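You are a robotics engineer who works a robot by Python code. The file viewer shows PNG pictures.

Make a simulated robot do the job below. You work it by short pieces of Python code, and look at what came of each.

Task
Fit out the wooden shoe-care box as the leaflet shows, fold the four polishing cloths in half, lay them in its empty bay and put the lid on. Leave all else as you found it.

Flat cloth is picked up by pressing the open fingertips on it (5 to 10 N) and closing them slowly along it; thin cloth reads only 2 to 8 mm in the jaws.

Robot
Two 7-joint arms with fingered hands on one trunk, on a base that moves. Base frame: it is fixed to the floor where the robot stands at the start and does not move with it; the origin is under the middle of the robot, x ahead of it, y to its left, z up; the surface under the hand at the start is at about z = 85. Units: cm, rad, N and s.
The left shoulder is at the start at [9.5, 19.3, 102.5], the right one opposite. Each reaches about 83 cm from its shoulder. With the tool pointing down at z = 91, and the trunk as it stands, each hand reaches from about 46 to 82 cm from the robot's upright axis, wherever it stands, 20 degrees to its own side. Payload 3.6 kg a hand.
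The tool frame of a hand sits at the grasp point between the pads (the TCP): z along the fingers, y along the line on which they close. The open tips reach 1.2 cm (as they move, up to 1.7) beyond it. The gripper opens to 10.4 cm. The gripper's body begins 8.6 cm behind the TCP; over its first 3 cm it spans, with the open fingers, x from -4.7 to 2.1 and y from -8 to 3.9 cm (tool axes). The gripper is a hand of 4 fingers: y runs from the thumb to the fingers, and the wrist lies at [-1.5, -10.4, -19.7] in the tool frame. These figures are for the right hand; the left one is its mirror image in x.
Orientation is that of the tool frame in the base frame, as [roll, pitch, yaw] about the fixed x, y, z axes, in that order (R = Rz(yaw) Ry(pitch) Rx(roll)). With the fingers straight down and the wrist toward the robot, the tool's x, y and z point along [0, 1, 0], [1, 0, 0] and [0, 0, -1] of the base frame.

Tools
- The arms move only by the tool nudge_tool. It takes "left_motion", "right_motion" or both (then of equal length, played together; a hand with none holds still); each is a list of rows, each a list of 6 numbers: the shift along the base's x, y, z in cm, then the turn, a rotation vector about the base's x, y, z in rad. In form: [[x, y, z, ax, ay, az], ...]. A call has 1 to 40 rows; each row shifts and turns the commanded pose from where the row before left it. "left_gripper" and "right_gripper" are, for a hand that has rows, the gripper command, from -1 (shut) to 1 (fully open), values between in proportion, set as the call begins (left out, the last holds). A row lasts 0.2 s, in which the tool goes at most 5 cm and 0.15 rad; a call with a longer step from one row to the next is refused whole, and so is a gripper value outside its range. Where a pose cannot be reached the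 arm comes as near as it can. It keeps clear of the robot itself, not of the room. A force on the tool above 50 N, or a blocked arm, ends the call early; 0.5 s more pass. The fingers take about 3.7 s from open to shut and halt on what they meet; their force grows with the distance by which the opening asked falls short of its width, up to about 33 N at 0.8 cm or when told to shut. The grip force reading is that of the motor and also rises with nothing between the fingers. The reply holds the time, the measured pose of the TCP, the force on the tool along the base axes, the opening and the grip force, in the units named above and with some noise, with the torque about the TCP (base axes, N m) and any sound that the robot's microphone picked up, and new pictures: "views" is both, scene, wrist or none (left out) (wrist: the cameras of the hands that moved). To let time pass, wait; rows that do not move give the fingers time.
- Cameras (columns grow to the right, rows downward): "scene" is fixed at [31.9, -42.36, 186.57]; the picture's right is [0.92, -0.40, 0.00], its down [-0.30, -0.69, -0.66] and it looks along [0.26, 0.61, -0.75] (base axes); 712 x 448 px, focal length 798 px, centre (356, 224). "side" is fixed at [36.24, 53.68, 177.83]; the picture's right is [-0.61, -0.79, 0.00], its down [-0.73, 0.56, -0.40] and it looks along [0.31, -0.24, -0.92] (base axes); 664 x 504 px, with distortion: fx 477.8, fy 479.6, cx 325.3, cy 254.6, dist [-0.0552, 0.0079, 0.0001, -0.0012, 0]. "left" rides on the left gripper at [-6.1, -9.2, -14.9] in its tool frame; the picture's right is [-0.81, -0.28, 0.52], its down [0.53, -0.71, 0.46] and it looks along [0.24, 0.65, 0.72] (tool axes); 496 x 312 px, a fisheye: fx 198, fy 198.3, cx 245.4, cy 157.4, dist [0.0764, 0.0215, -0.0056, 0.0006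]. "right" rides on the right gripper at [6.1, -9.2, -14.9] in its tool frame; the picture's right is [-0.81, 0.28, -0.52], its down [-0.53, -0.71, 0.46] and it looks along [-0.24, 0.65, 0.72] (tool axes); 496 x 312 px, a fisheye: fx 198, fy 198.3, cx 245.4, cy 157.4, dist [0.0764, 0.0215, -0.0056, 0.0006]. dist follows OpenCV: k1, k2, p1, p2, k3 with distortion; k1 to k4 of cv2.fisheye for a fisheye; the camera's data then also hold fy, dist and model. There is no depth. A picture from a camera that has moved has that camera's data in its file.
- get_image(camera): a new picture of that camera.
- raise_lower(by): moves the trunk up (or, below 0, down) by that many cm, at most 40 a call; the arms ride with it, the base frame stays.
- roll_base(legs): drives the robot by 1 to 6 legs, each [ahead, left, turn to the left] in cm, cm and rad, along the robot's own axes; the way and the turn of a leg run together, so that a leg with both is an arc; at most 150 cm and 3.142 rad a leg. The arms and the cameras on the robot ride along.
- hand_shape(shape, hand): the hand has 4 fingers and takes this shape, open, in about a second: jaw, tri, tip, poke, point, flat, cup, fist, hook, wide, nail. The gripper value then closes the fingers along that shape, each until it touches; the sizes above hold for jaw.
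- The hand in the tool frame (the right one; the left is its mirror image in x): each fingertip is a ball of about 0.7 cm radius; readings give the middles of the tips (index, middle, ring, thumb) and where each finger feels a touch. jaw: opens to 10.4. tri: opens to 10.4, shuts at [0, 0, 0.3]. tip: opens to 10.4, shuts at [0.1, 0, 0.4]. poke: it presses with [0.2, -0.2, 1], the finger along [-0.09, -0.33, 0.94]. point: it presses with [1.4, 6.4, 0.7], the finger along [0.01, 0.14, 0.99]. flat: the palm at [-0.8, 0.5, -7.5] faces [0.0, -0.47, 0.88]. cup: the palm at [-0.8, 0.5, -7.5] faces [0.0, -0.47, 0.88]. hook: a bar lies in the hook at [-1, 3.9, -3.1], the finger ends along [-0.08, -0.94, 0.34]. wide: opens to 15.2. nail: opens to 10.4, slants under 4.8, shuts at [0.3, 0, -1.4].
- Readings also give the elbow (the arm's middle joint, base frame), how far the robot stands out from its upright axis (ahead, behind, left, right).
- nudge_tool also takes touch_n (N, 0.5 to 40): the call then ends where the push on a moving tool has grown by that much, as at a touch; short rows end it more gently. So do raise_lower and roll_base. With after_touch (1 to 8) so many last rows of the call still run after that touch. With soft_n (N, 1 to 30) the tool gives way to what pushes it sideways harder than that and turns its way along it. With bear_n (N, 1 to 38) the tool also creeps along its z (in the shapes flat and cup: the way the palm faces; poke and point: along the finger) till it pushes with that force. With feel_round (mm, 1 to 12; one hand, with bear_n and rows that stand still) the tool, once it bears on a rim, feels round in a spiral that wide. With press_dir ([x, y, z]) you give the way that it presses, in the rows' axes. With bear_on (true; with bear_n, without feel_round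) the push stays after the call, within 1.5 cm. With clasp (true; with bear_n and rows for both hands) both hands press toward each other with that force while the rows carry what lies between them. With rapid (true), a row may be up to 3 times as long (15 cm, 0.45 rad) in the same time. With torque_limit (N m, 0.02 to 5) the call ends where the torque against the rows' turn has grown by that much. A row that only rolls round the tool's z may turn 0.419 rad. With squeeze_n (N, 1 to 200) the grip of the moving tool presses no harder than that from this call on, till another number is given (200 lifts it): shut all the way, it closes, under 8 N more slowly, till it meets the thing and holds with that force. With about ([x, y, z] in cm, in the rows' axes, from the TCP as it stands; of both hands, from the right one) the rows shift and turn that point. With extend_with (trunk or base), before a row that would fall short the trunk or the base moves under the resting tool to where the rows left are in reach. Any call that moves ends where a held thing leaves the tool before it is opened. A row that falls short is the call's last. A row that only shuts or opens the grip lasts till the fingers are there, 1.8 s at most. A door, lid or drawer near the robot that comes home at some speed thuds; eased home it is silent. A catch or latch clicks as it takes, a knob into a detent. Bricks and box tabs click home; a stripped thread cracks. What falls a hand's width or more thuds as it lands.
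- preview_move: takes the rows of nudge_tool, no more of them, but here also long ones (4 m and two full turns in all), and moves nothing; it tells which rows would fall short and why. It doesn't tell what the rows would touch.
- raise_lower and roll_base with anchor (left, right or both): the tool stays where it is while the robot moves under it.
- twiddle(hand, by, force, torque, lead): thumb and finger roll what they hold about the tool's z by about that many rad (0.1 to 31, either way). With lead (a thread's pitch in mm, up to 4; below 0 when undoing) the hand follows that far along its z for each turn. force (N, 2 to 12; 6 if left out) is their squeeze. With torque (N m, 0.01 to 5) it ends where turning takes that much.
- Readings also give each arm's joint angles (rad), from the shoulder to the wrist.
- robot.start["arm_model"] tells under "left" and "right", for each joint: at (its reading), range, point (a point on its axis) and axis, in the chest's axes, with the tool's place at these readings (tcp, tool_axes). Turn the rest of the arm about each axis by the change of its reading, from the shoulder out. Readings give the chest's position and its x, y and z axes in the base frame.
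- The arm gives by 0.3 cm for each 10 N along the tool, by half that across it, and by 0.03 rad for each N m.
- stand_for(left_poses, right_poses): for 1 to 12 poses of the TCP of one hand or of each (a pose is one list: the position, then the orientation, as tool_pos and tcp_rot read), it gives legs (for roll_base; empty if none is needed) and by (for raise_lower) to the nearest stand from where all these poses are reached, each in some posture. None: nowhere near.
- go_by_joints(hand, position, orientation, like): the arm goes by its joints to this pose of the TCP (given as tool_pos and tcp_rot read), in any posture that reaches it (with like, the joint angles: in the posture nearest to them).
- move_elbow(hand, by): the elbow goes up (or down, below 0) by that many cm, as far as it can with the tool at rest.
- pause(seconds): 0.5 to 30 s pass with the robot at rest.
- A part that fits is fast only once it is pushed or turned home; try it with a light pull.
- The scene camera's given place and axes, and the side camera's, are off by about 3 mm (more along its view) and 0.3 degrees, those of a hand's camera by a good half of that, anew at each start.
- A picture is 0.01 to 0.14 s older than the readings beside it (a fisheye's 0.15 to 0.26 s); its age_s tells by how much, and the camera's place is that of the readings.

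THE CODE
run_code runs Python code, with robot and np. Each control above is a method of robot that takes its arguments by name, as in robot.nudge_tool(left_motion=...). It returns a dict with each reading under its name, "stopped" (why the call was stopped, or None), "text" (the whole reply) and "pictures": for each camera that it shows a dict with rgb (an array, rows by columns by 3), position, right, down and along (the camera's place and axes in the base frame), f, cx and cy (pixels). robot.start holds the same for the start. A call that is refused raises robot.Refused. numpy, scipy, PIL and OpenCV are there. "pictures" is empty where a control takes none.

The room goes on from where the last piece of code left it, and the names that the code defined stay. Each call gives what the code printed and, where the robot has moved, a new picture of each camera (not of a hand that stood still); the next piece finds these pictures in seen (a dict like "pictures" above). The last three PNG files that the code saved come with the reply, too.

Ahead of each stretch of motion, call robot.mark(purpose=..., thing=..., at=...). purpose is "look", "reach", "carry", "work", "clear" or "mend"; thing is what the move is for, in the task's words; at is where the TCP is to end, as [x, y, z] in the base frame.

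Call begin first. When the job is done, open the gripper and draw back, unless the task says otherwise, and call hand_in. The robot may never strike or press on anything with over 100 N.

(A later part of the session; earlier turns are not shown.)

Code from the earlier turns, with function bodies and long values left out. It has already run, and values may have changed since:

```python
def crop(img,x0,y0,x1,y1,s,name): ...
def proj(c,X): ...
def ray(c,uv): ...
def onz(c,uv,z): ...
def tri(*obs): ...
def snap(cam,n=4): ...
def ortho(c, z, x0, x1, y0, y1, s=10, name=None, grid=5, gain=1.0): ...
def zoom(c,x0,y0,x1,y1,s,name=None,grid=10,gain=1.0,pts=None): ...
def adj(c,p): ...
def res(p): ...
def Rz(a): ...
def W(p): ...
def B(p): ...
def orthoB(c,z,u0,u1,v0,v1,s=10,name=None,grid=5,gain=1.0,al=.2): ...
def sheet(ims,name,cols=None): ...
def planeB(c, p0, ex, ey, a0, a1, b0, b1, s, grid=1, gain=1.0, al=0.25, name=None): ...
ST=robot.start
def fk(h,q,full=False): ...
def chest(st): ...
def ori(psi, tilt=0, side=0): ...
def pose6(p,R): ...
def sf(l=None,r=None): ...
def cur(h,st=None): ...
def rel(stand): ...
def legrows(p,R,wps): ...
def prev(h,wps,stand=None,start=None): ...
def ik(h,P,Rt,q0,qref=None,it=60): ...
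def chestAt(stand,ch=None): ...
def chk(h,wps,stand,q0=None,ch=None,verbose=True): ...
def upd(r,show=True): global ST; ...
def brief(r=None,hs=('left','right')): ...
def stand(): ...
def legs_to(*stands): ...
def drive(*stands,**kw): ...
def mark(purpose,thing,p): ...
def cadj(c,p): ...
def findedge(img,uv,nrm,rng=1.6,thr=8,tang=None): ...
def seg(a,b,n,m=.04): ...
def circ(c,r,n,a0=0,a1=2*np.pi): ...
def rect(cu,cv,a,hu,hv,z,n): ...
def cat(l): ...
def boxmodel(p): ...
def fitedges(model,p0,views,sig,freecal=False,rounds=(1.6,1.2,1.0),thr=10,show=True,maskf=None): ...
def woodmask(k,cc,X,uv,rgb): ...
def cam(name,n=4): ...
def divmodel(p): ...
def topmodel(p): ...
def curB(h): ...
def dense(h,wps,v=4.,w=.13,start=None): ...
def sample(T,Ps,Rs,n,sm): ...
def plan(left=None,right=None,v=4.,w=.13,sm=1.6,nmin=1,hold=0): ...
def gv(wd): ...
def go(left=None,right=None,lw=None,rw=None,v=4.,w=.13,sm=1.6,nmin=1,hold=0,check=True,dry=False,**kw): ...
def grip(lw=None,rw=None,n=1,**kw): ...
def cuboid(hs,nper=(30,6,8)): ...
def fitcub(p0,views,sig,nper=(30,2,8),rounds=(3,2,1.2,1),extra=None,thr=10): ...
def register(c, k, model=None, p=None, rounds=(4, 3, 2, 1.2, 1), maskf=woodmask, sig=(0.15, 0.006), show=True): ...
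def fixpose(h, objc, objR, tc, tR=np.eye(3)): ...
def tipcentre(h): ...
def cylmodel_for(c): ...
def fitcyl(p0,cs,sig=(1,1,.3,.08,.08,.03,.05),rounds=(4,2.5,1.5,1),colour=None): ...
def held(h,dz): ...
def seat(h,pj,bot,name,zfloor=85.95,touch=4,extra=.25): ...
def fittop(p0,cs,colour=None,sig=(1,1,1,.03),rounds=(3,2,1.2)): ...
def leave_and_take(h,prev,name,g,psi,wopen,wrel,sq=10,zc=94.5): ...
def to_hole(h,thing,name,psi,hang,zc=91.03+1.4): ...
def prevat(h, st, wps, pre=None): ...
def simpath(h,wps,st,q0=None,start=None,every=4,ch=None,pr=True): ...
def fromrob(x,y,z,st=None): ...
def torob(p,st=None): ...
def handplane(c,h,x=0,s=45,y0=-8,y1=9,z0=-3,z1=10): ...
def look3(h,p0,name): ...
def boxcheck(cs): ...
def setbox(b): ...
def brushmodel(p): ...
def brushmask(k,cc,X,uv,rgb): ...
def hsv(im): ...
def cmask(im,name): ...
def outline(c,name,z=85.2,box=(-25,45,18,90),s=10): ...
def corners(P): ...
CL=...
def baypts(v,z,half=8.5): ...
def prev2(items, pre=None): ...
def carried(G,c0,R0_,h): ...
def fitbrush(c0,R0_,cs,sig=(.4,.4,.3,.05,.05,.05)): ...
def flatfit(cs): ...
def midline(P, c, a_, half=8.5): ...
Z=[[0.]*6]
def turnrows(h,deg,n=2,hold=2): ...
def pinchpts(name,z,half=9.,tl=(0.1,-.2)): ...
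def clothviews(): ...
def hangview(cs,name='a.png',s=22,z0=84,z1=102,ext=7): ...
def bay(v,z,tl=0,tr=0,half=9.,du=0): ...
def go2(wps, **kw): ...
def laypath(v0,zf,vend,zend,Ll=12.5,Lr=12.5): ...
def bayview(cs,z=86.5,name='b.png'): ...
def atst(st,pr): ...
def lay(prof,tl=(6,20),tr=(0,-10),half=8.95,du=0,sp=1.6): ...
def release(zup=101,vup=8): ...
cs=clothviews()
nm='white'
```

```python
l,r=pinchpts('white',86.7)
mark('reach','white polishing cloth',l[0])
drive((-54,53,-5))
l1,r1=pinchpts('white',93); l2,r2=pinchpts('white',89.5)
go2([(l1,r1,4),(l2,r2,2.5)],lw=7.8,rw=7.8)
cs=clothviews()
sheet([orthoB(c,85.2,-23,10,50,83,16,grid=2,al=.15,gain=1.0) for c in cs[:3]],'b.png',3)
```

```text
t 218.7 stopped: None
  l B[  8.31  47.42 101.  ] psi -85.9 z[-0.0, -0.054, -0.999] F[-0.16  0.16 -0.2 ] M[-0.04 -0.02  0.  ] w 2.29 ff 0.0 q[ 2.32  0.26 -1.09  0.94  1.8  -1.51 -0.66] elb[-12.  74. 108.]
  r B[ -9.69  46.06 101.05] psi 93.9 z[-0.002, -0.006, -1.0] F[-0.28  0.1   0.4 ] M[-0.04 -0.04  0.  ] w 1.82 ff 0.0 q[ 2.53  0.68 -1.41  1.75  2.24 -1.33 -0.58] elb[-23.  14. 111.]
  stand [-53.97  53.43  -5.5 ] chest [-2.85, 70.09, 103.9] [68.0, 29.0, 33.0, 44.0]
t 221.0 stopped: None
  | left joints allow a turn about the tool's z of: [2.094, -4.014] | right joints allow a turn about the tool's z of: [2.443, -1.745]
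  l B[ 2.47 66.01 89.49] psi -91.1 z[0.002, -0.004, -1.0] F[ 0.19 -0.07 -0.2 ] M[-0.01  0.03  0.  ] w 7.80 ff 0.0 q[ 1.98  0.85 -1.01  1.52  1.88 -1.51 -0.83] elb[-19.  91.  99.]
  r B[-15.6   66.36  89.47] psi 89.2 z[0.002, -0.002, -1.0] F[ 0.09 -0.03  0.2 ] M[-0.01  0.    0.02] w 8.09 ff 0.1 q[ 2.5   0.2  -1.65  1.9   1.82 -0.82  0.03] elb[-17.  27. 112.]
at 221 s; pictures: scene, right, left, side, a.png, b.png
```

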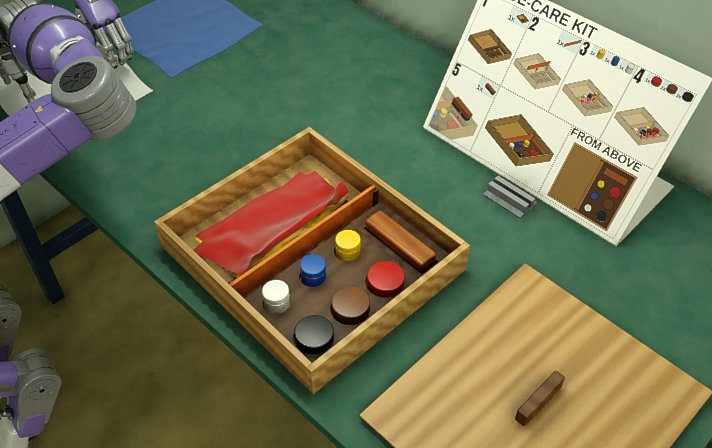

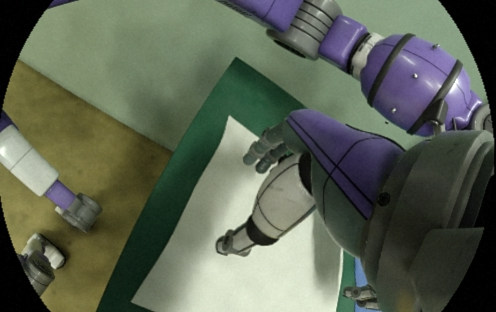

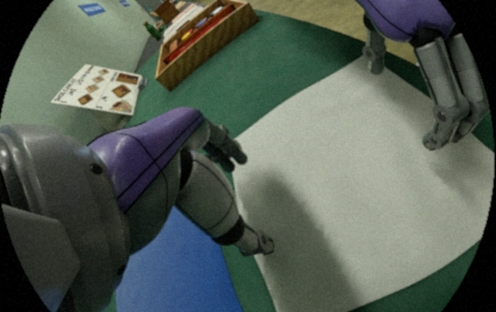

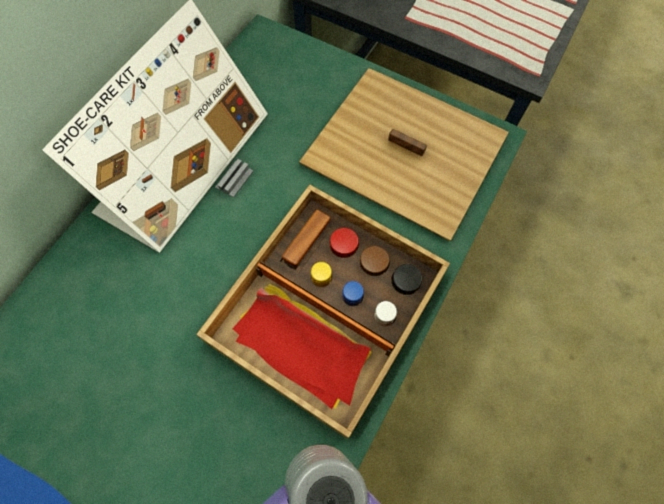

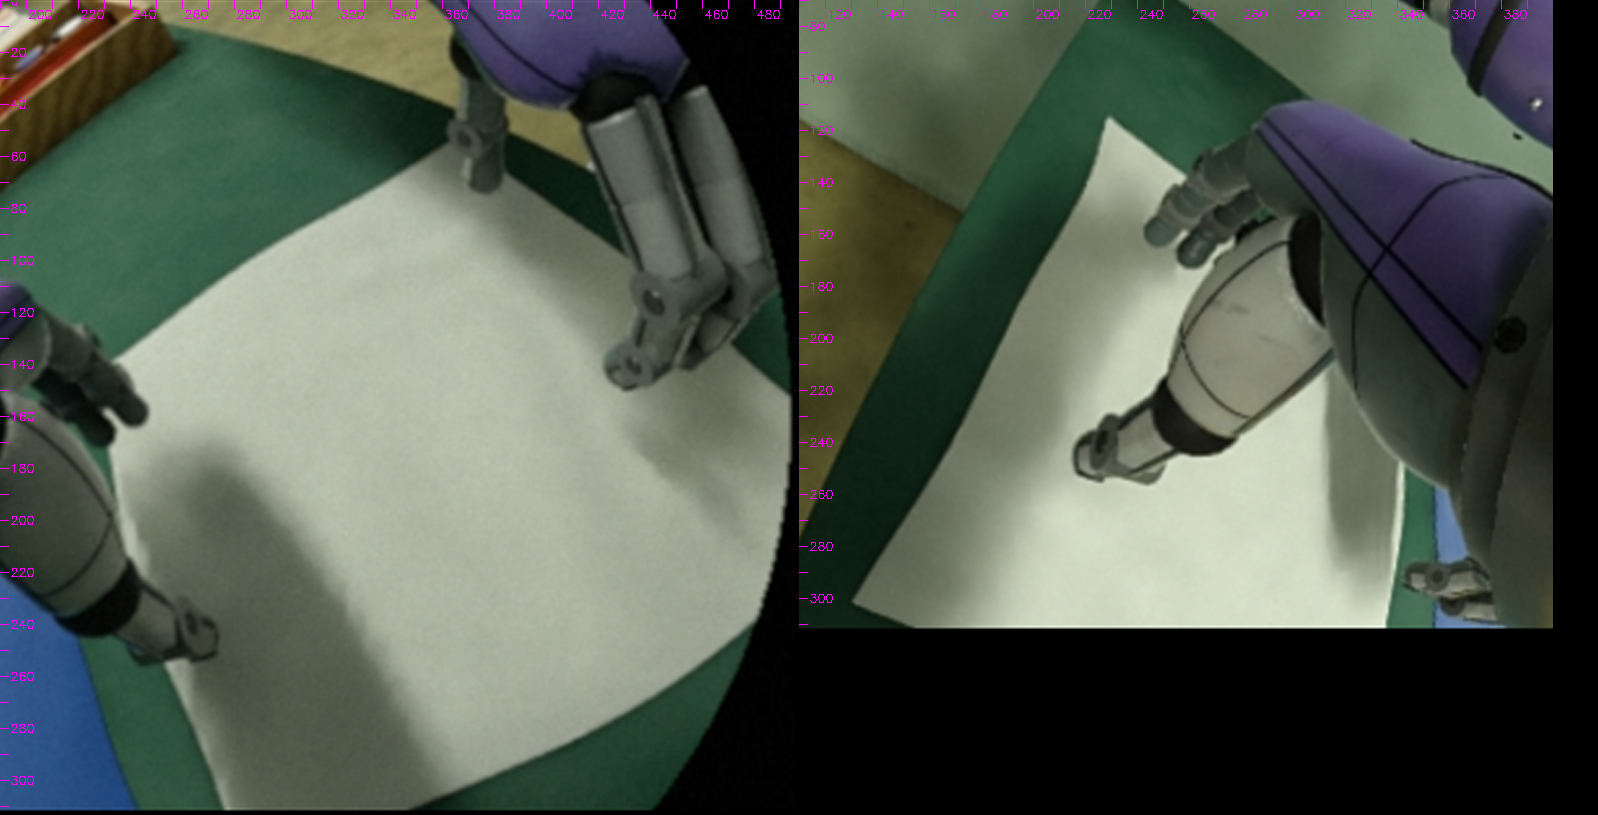

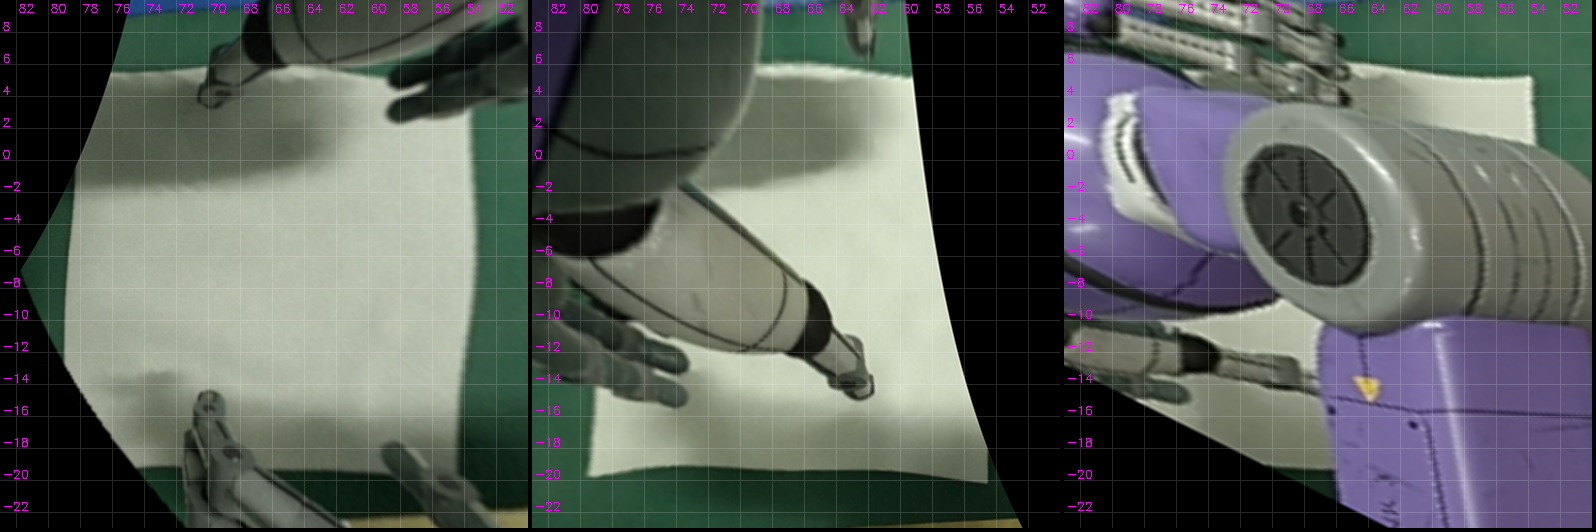

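```python
CL['white']=((-6.95,66.3),-2.4)
l,r=pinchpts('white',86.7)
go2([(l,r,1.5)])
mark('work','white polishing cloth',l[0])
r_=robot.nudge_tool(left_motion=Z*3,right_motion=Z*3,bear_n=6); upd(r_,False); brief(r_)
r_=robot.nudge_tool(left_motion=Z*15,right_motion=Z*15,left_gripper=-1,right_gripper=-1,bear_n=6,squeeze_n=7); upd(r_,False); brief(r_)
cs=clothviews()
```

```text
t 222.3 stopped: None
  | left joints allow a turn about the tool's z of: [2.094, -4.014] | right joints allow a turn about the tool's z of: [2.269, -1.745]
  l B[ 2.09 65.98 86.61] psi -92.4 z[-0.0, -0.004, -1.0] F[-0.07 -0.19 -0.4 ] M[-0.01  0.01  0.  ] w 7.80 ff 0.0 q[ 1.92  0.86 -1.01  1.54  1.87 -1.48 -0.87] elb[-19.  92.  98.]
  r B[-15.91  66.71  86.67] psi 87.7 z[0.003, -0.002, -1.0] F[ 0.06 -0.13  0.5 ] M[-0.01  0.01  0.02] w 8.09 ff 0.0 q[ 2.49  0.18 -1.73  1.93  1.73 -0.74  0.12] elb[-17.  28. 111.]
t 223.4 stopped: None
  | left_mean force: [-0.31, 0.13, 2.32] | right_mean force: [0.34, -0.26, 2.16] | left joints allow a turn about the tool's z of: [2.094, -3.665] | right joints allow a turn about the tool's z of: [2.269, -1.745]
  l B[ 2.1  65.91 86.21] psi -92.4 z[0.005, -0.009, -1.0] F[-0.59  0.74  5.3 ] M[-0.1  -0.07  0.02] w 7.77 ff 0.0 q[ 1.9   0.86 -1.01  1.54  1.86 -1.47 -0.88] elb[-19.  92.  98.]
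  r B[-15.93  66.76  86.23] psi 87.7 z[0.0, 0.002, -1.0] F[ 0.66 -0.23  4.8 ] M[ 0.19 -0.04  0.02] w 7.98 ff 9.8 q[ 2.48  0.18 -1.73  1.93  1.72 -0.73  0.12] elb[-16.  28. 111.]
t 226.3 stopped: stopped in row 1 (right hand): the held thing left the tool; the commanded pose is now the measured one
  | left joints allow a turn about the tool's z of: [2.094, -3.665] | right joints allow a turn about the tool's z of: [2.269, -1.745] | stopped in row 1 (right hand): the held thing left the tool; the commanded pose is now the measured one
  l B[ 2.04 65.96 86.32] psi -92.3 z[0.002, -0.006, -1.0] F[-0.21  0.6   1.  ] M[ 0.06 -0.05  0.02] w 3.90 ff 0.2 q[ 1.9   0.86 -1.01  1.54  1.86 -1.47 -0.87] elb[-19.  92.  98.]
  r B[-15.97  66.94  86.29] psi 87.7 z[0.0, 0.006, -1.0] F[0.87 0.96 3.6 ] M[0.07 0.02 0.  ] w 1.40 ff 0.1 q[ 2.48  0.18 -1.73  1.93  1.72 -0.73  0.12] elb[-16.  28. 111.]
at 228 s; pictures: scene, right, left, side, a.png
```

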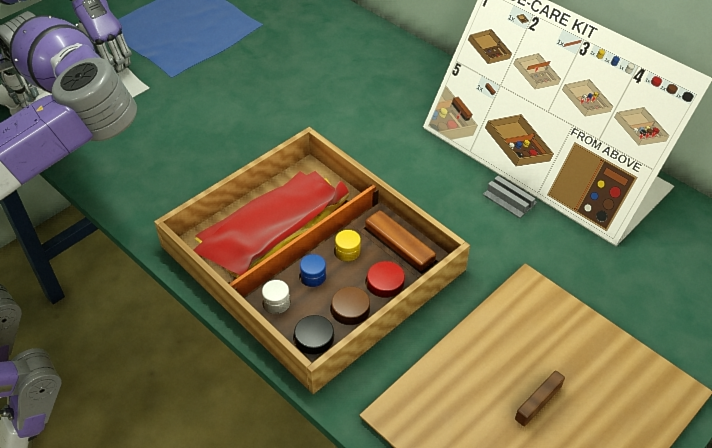

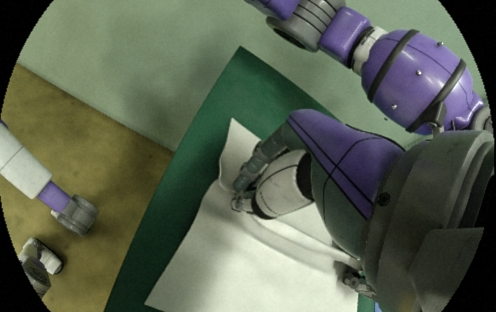

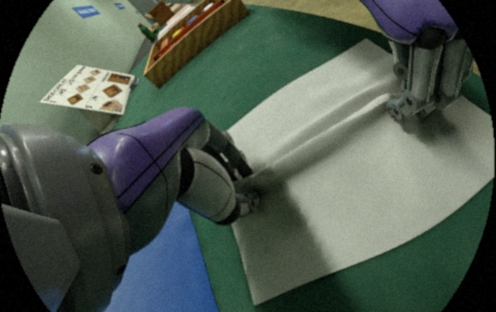

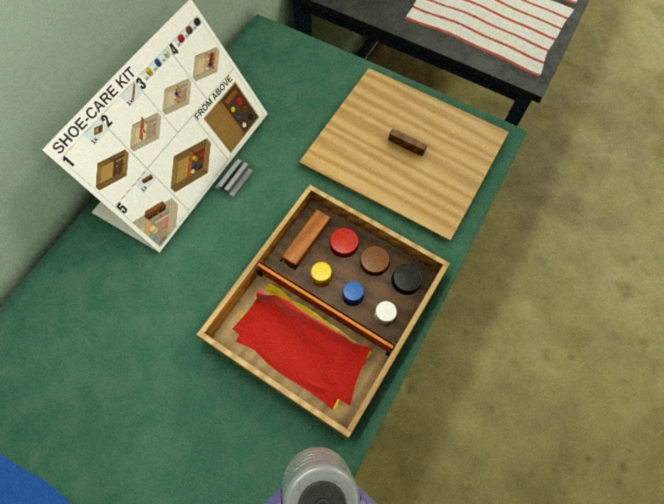

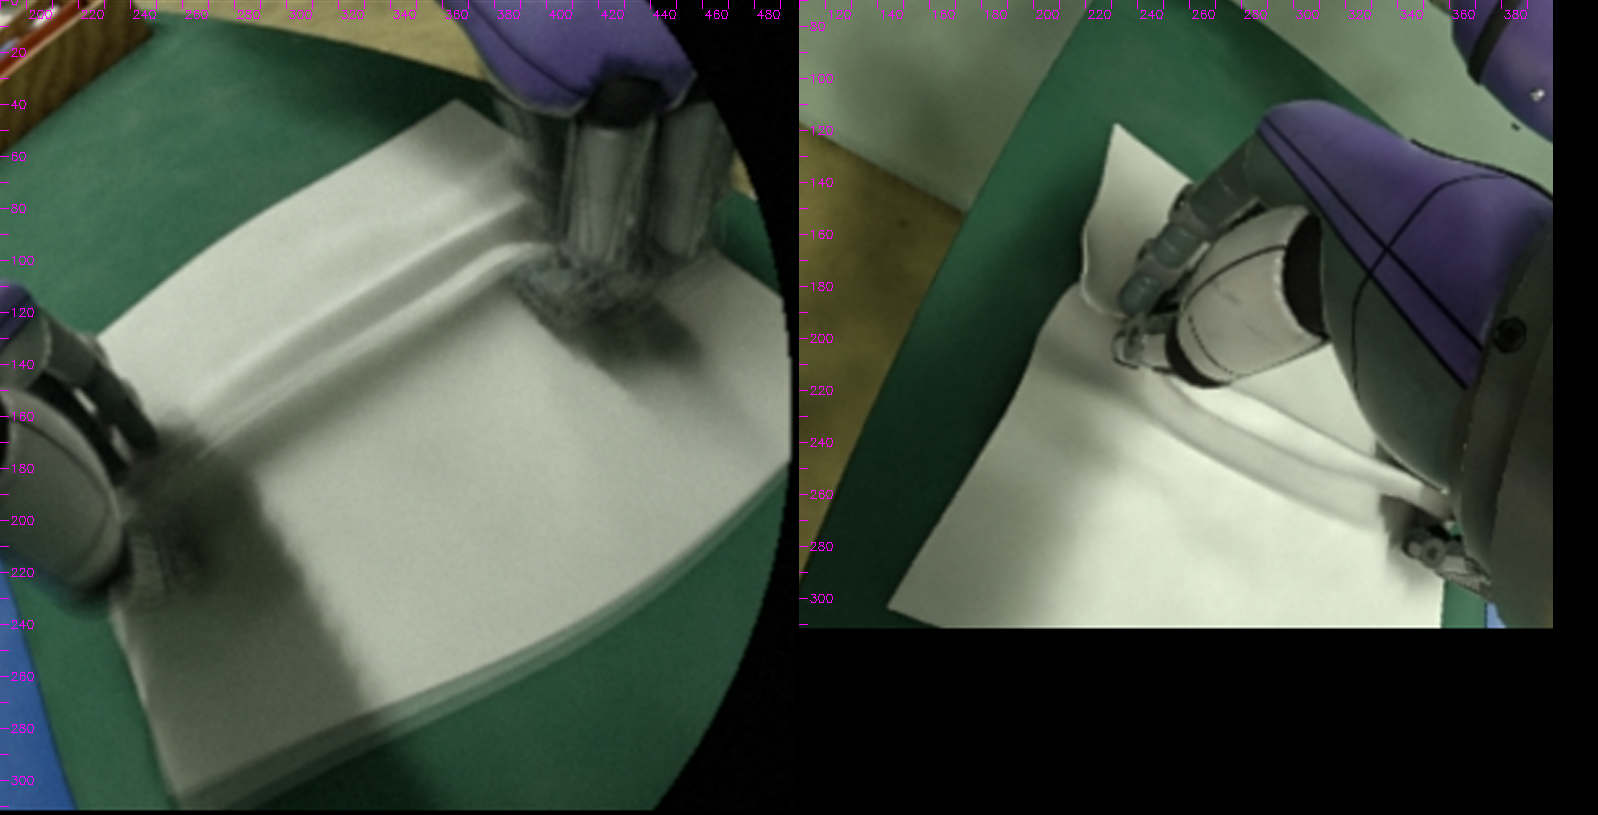

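```python
r_=robot.pause(seconds=0.5); upd(r_,False); brief(r_); print(r_['text'])
cs=clothviews()
sheet([orthoB(c,86,-23,10,50,83,22,grid=2,al=.15,gain=1.0) for c in cs[:2]],'b.png',2)
```

```text
t 228.5 stopped: None
  | left_mean force: [-0.11, 0.11, -0.34] | right_mean force: [-0.11, 1.28, 5.73]
  l B[ 2.1  65.93 86.23] psi -92.3 z[0.002, -0.006, -1.0] F[ 0.01  0.32 -0.3 ] M[-0.07  0.    0.01] w 1.92 ff 7.3 q[ 1.9   0.86 -1.01  1.54  1.86 -1.47 -0.87] elb[-19.  92.  98.]
  r B[-15.9   66.96  86.36] psi 87.7 z[0.002, 0.006, -1.0] F[0.28 1.39 5.7 ] M[ 0.02 -0.04  0.02] w 0.00 ff 7.0 q[ 2.48  0.18 -1.73  1.93  1.72 -0.73  0.12] elb[-16.  28. 111.]
time: 228.5
left_tool_pos: [38.14, 98.78, 86.23]
left_tcp_rot: [3.136, -0.002, 0.3]
left_force: [-0.1, 0.3, -0.3]
left_mean force: [-0.11, 0.11, -0.34]
left_moment: [-0.07, -0.02, 0.01]
left_grip_width: 1.92
left_finger_force: 7.3
left_shape: jaw
left_fingertips: [[-0.54, 2.33, 0.28], [1.13, 1.66, 0.31], [2.71, 1.89, 0.06], [-0.17, -0.19, 0.02]]
left_joint angles: [1.902, 0.859, -1.011, 1.541, 1.862, -1.471, -0.873]
left_elbow: [9.5, 115.9, 97.6]
right_tool_pos: [20.83, 93.73, 86.36]
right_tcp_rot: [3.136, 0.002, -2.841]
right_force: [-0.2, 1.4, 5.7]
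right_mean force: [-0.11, 1.28, 5.73]
right_moment: [0.03, -0.03, 0.02]
right_grip_width: 0.0
right_finger_force: 7.0
right_shape: jaw
right_fingertips: [[0.59, 1.08, 0.43], [-1.06, 0.52, 0.56], [-2.67, 0.14, 0.07], [0.06, -0.56, 0.38]]
right_joint angles: [2.484, 0.178, -1.728, 1.925, 1.716, -0.733, 0.122]
right_elbow: [33.4, 56.7, 110.8]
trunk travel left (down, up): [-25.5, 28.1]
robot x, y, heading: [-10.53, 68.26, 0.245]
stands out: [61.0, 29.0, 49.0, 28.0]
chest position: [-2.88, 70.1, 103.96]
chest axes: [[0.7791, 0.1989, -0.5944], [-0.2474, 0.9689, 0.0], [0.5759, 0.1471, 0.8041]]
at 229 s; pictures: scene, side, a.png, b.png
```

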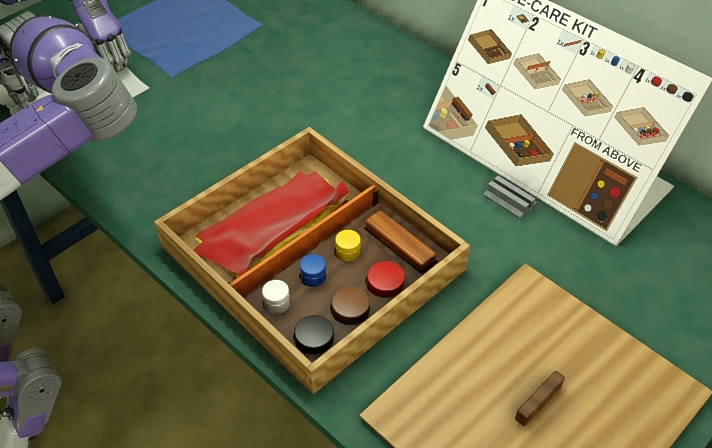

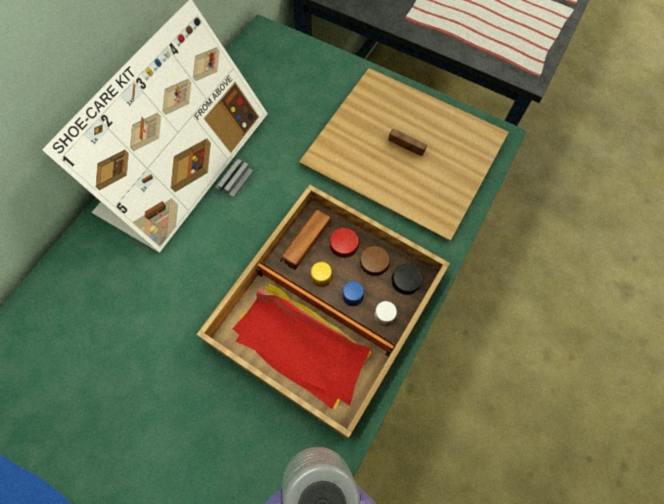

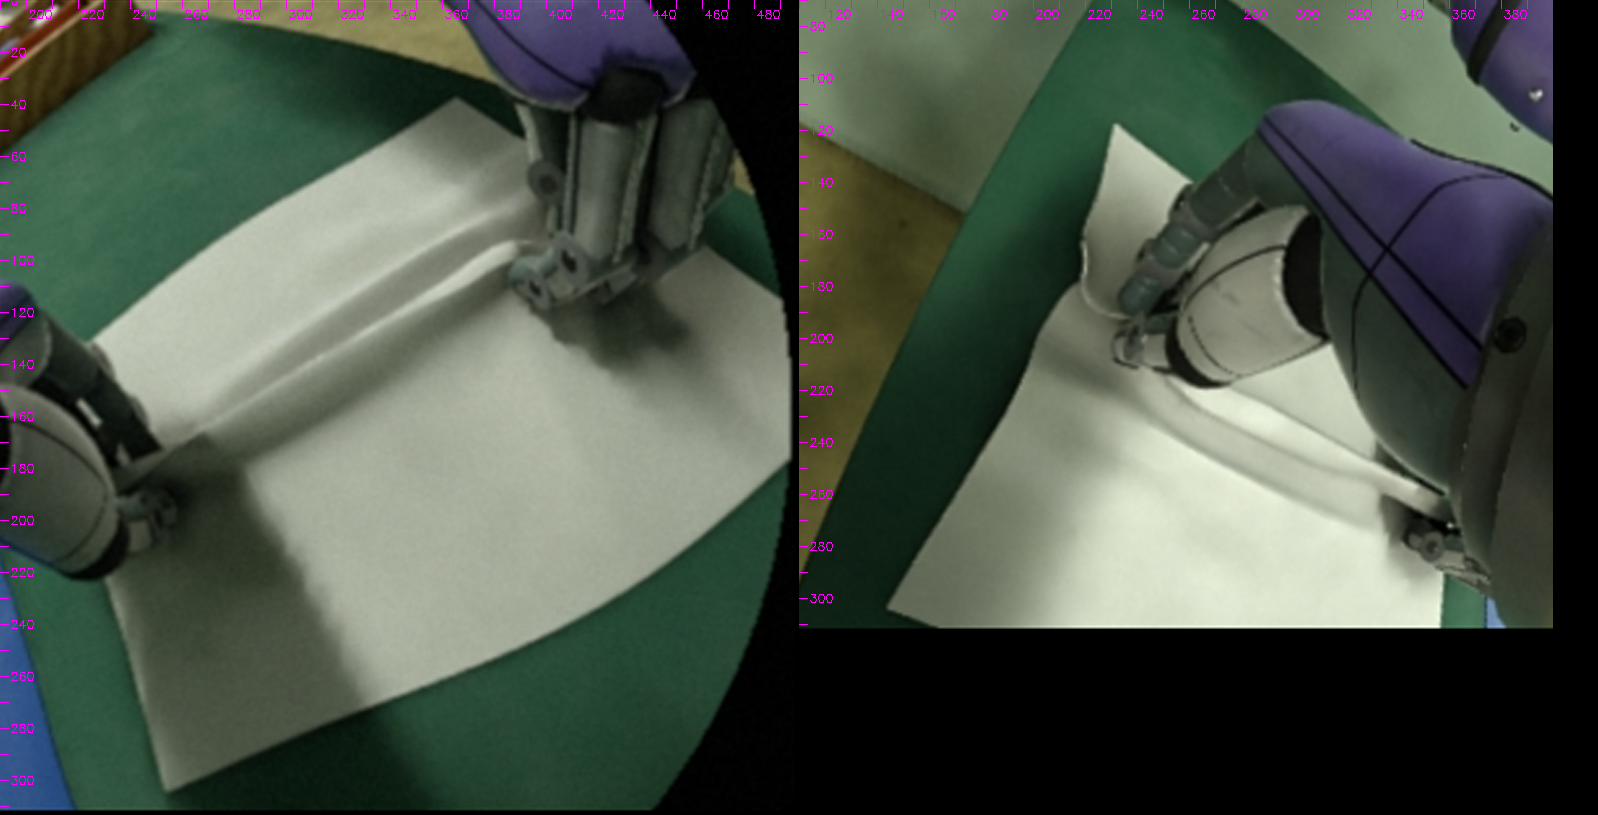

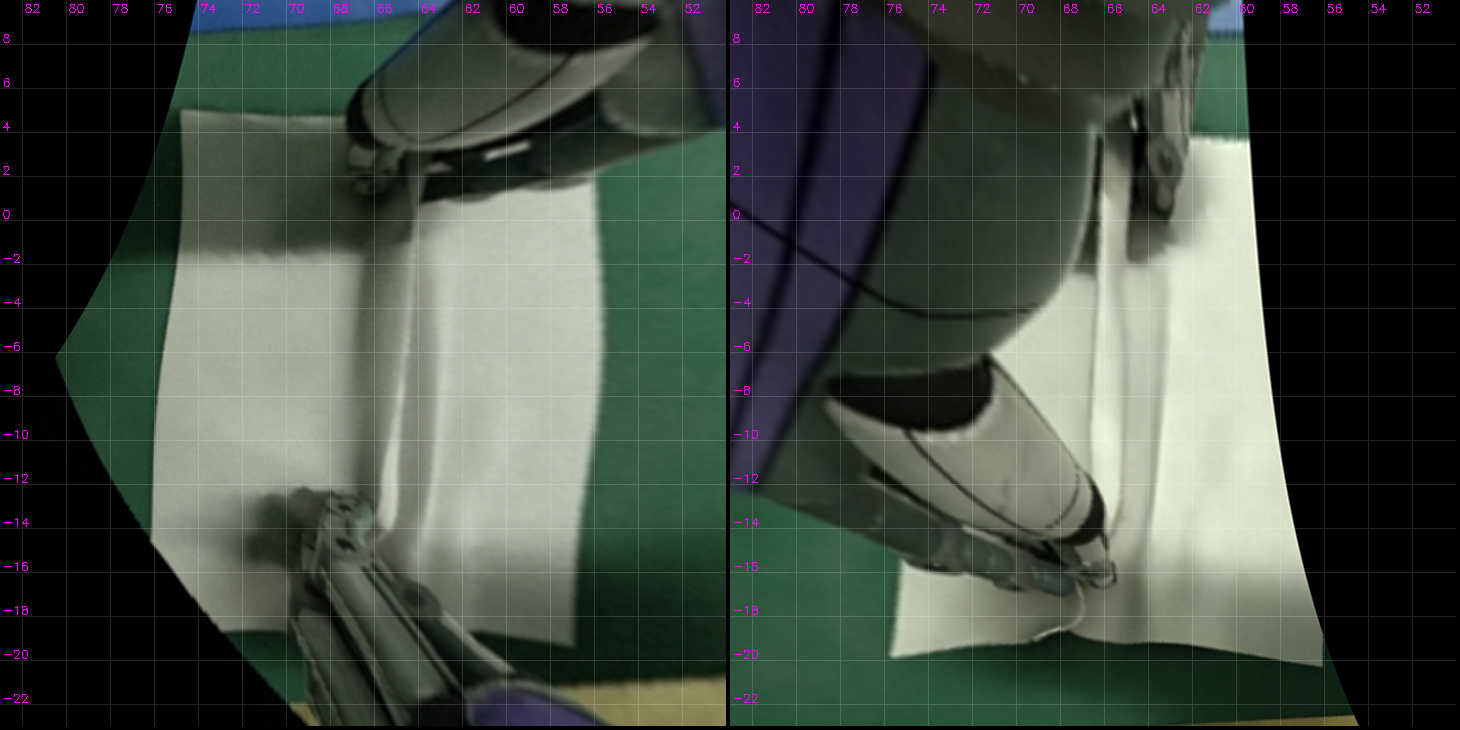

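```python
cs=[cam('left',8),cam('right',8)]
def enh(im,lo=30,hi=210): return np.clip((im.astype(float)-lo)*255/(hi-lo),0,255).astype(np.uint8)
sheet([enh(zoom(cs[1],185,140,285,250,7)),enh(zoom(cs[0],340,40,450,150,7))],'c.png',2)
for nm,px in [('near left corner',(231.5,117.5)),('near right corner',(143.5,303.5))]:
    print(nm,B(onz(cs[1],px,85.2)).round(2))
print('near right',B(onz(cs[0],(366,37.5),85.2)).round(2),'far left',B(onz(cs[0],(254,305),85.2)).round(2))
for h in('left','right'):
    p,R=cur(h); print(h,B(p+np.array(ST[h+'_fingertips'])@R.T).round(2).tolist())
```

```text
near left corner [-19.7   76.59  85.2 ]
near right corner [-20.18  56.    85.2 ]
near right [-20.17  56.12  85.2 ] far left [ 5.46 74.81 85.2 ]
left [[1.46, 63.62, 85.96], [3.16, 64.22, 85.93], [4.73, 63.93, 86.19], [1.94, 66.13, 86.21]]
right [[-16.45, 68.07, 85.93], [-14.82, 67.44, 85.81], [-13.23, 66.99, 86.3], [-15.99, 66.41, 85.98]]
at 229 s; pictures: c.png
```

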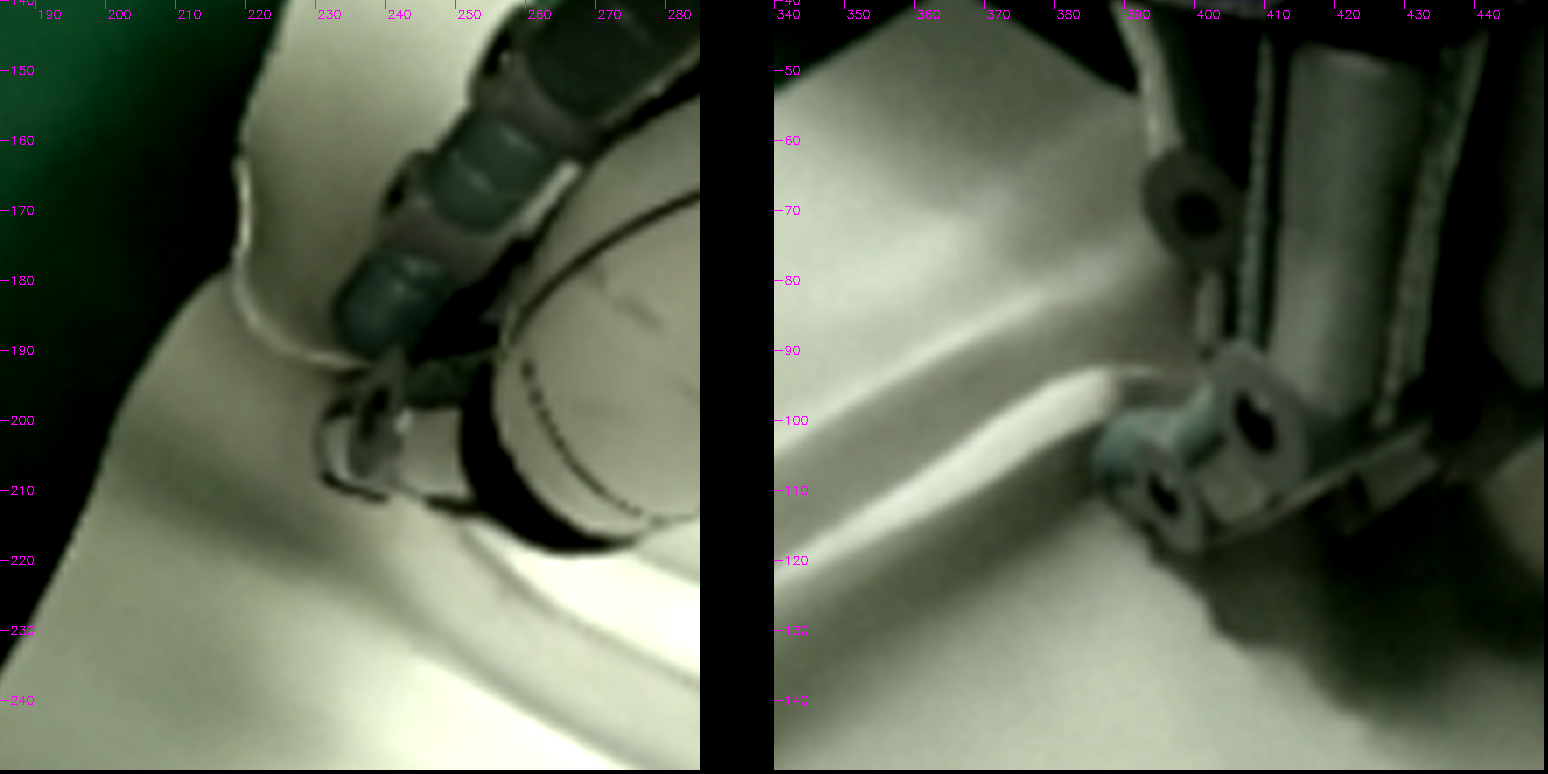

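```python
mark('mend','white polishing cloth',curB('right')[0])
r_=robot.nudge_tool(right_motion=Z*6,right_gripper=gv(5.8),bear_n=5); upd(r_,False); brief(r_)
cs=clothviews()
sheet([orthoB(c,85.3,-23,10,50,83,22,grid=2,al=.15,gain=1.0) for c in cs[:2]],'b.png',2)
for h in('left','right'):
    p,R=cur(h); print(h,B(p+np.array(ST[h+'_fingertips'])@R.T).round(2).tolist())
```

```text
t 231.0 stopped: None
  | left_mean force: [-0.32, 0.23, -0.36] | right_mean force: [0.49, -1.09, 4.86] | right joints allow a turn about the tool's z of: [2.269, -1.745]
  l B[ 2.08 65.91 86.26] psi -92.3 z[0.002, -0.006, -1.0] F[-0.47  0.48 -0.2 ] M[-0.12 -0.03  0.03] w 1.04 ff 7.3 q[ 1.9   0.86 -1.01  1.54  1.86 -1.47 -0.87] elb[-19.  92.  98.]
  r B[-15.89  66.84  86.28] psi 87.7 z[-0.0, -0.002, -1.0] F[ 0.61 -1.28  3.5 ] M[-0.11  0.03  0.05] w 5.04 ff 1.1 q[ 2.48  0.18 -1.73  1.92  1.72 -0.74  0.12] elb[-17.  28. 111.]
left [[1.47, 64.04, 85.96], [3.13, 64.51, 86.02], [4.71, 64.44, 86.22], [2.01, 65.84, 86.35]]
right [[-16.34, 69.96, 85.84], [-14.69, 70.1, 85.85], [-12.99, 69.47, 86.36], [-16.01, 63.44, 86.08]]
at 231 s; pictures: scene, right, left, side, a.png, b.png
```

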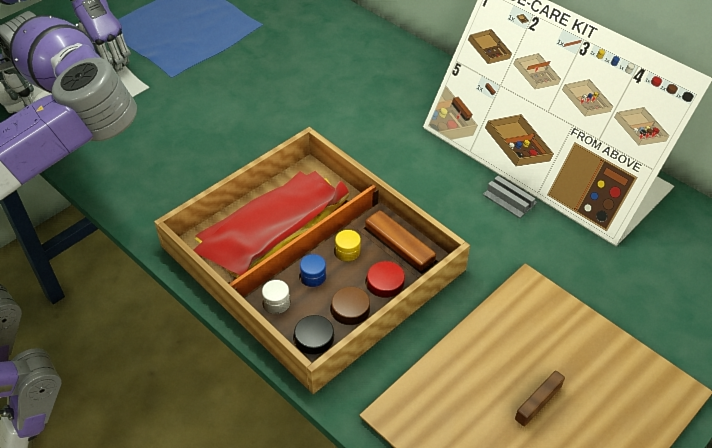

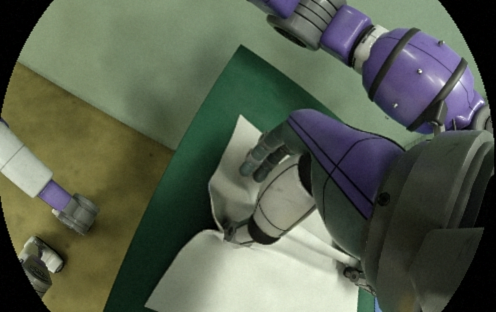

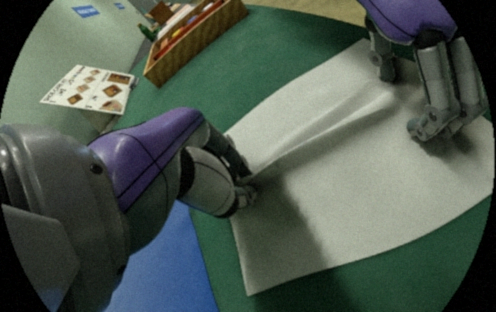

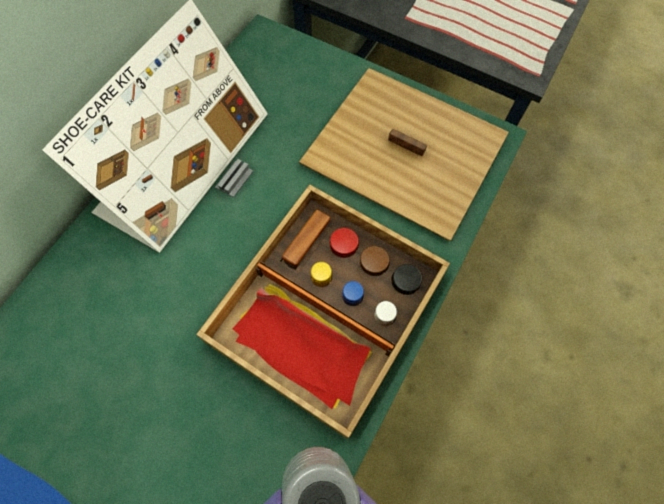

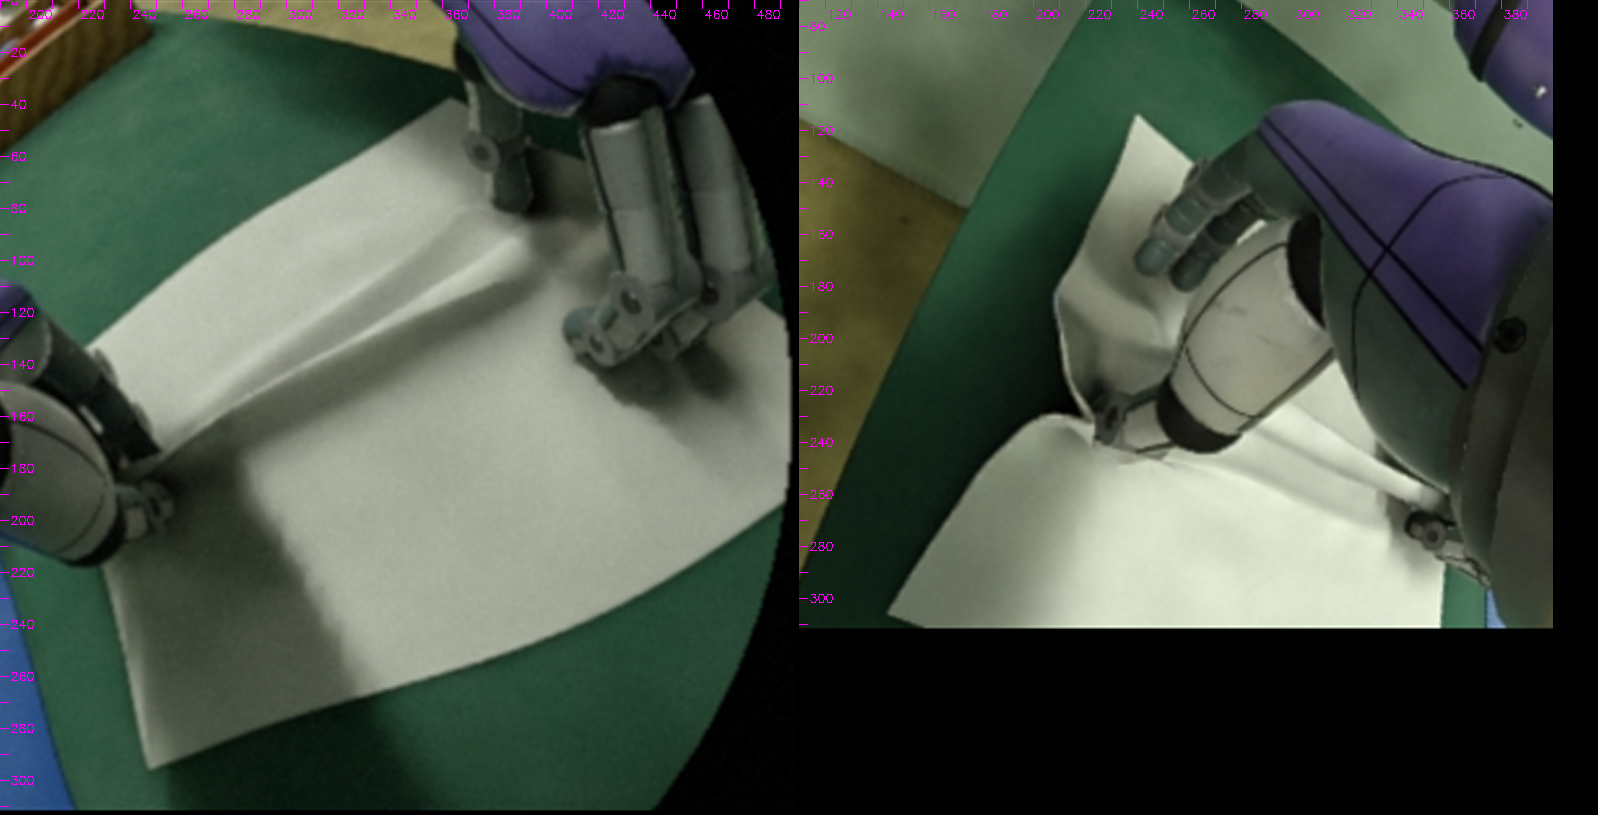

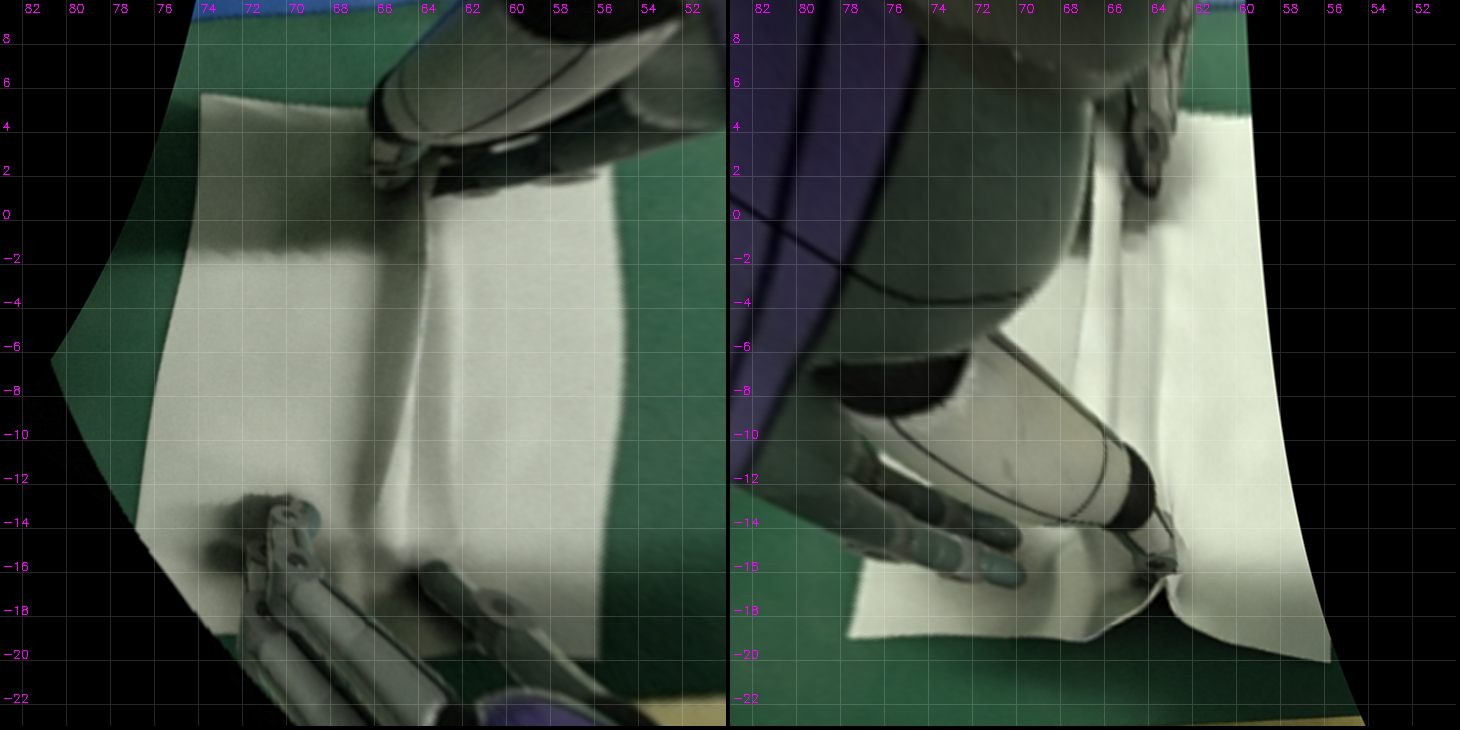

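```python
p,R=curB('right'); R=ori(87.6,-.2)
mark('mend','white polishing cloth',[-16.0,64.2,86.3])
go(right=[(p+[0,0.5,2.6],R,1.2),(np.array([-16.0,64.0,89.2]),R,1.5),(np.array([-16.0,64.1,86.7]),R,1.2)])
r_=robot.nudge_tool(right_motion=Z*3,bear_n=4); upd(r_,False); brief(r_)
cs=clothviews()
sheet([orthoB(c,85.3,-23,10,50,83,22,grid=2,al=.15,gain=1.0) for c in cs[:2]],'b.png',2)
for h in('left','right'):
    p,R=cur(h); print(h,B(p+np.array(ST[h+'_fingertips'])@R.T).round(2).tolist())
```

```text
t 233.3 stopped: None
  | right joints allow a turn about the tool's z of: [2.793, -2.269]
  r B[-16.03  64.13  86.54] psi 87.7 z[0.0, 0.002, -1.0] F[-0.13 -0.06  0.2 ] M[-0.01 -0.01  0.01] w 5.69 ff 0.0 q[ 2.48  0.27 -1.72  2.    1.72 -0.75  0.09] elb[-17.  25. 111.]
t 234.1 stopped: None
  | left_mean force: [-0.26, 0.23, -0.16] | right_mean force: [0.11, -0.25, 0.76] | right joints allow a turn about the tool's z of: [2.793, -2.269]
  l B[ 2.08 65.92 86.26] psi -92.3 z[0.002, -0.006, -1.0] F[-0.12  0.26 -0.3 ] M[-0.08  0.01  0.  ] w 1.04 ff 6.7 q[ 1.9   0.86 -1.01  1.54  1.86 -1.47 -0.87] elb[-19.  92.  98.]
  r B[-16.05  64.14  86.25] psi 87.7 z[0.0, 0.002, -1.0] F[ 0.05 -0.44  3.2 ] M[-0.04 -0.03  0.  ] w 5.72 ff 0.1 q[ 2.48  0.27 -1.72  2.    1.72 -0.75  0.1 ] elb[-17.  25. 110.]
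left [[1.47, 64.05, 85.96], [3.14, 64.52, 86.02], [4.71, 64.45, 86.22], [2.02, 65.85, 86.35]]
right [[-16.52, 67.81, 85.9], [-14.8, 67.65, 85.87], [-13.1, 67.73, 86.21], [-16.22, 60.44, 85.87]]
at 234 s; pictures: scene, right, side, a.png, b.png
```

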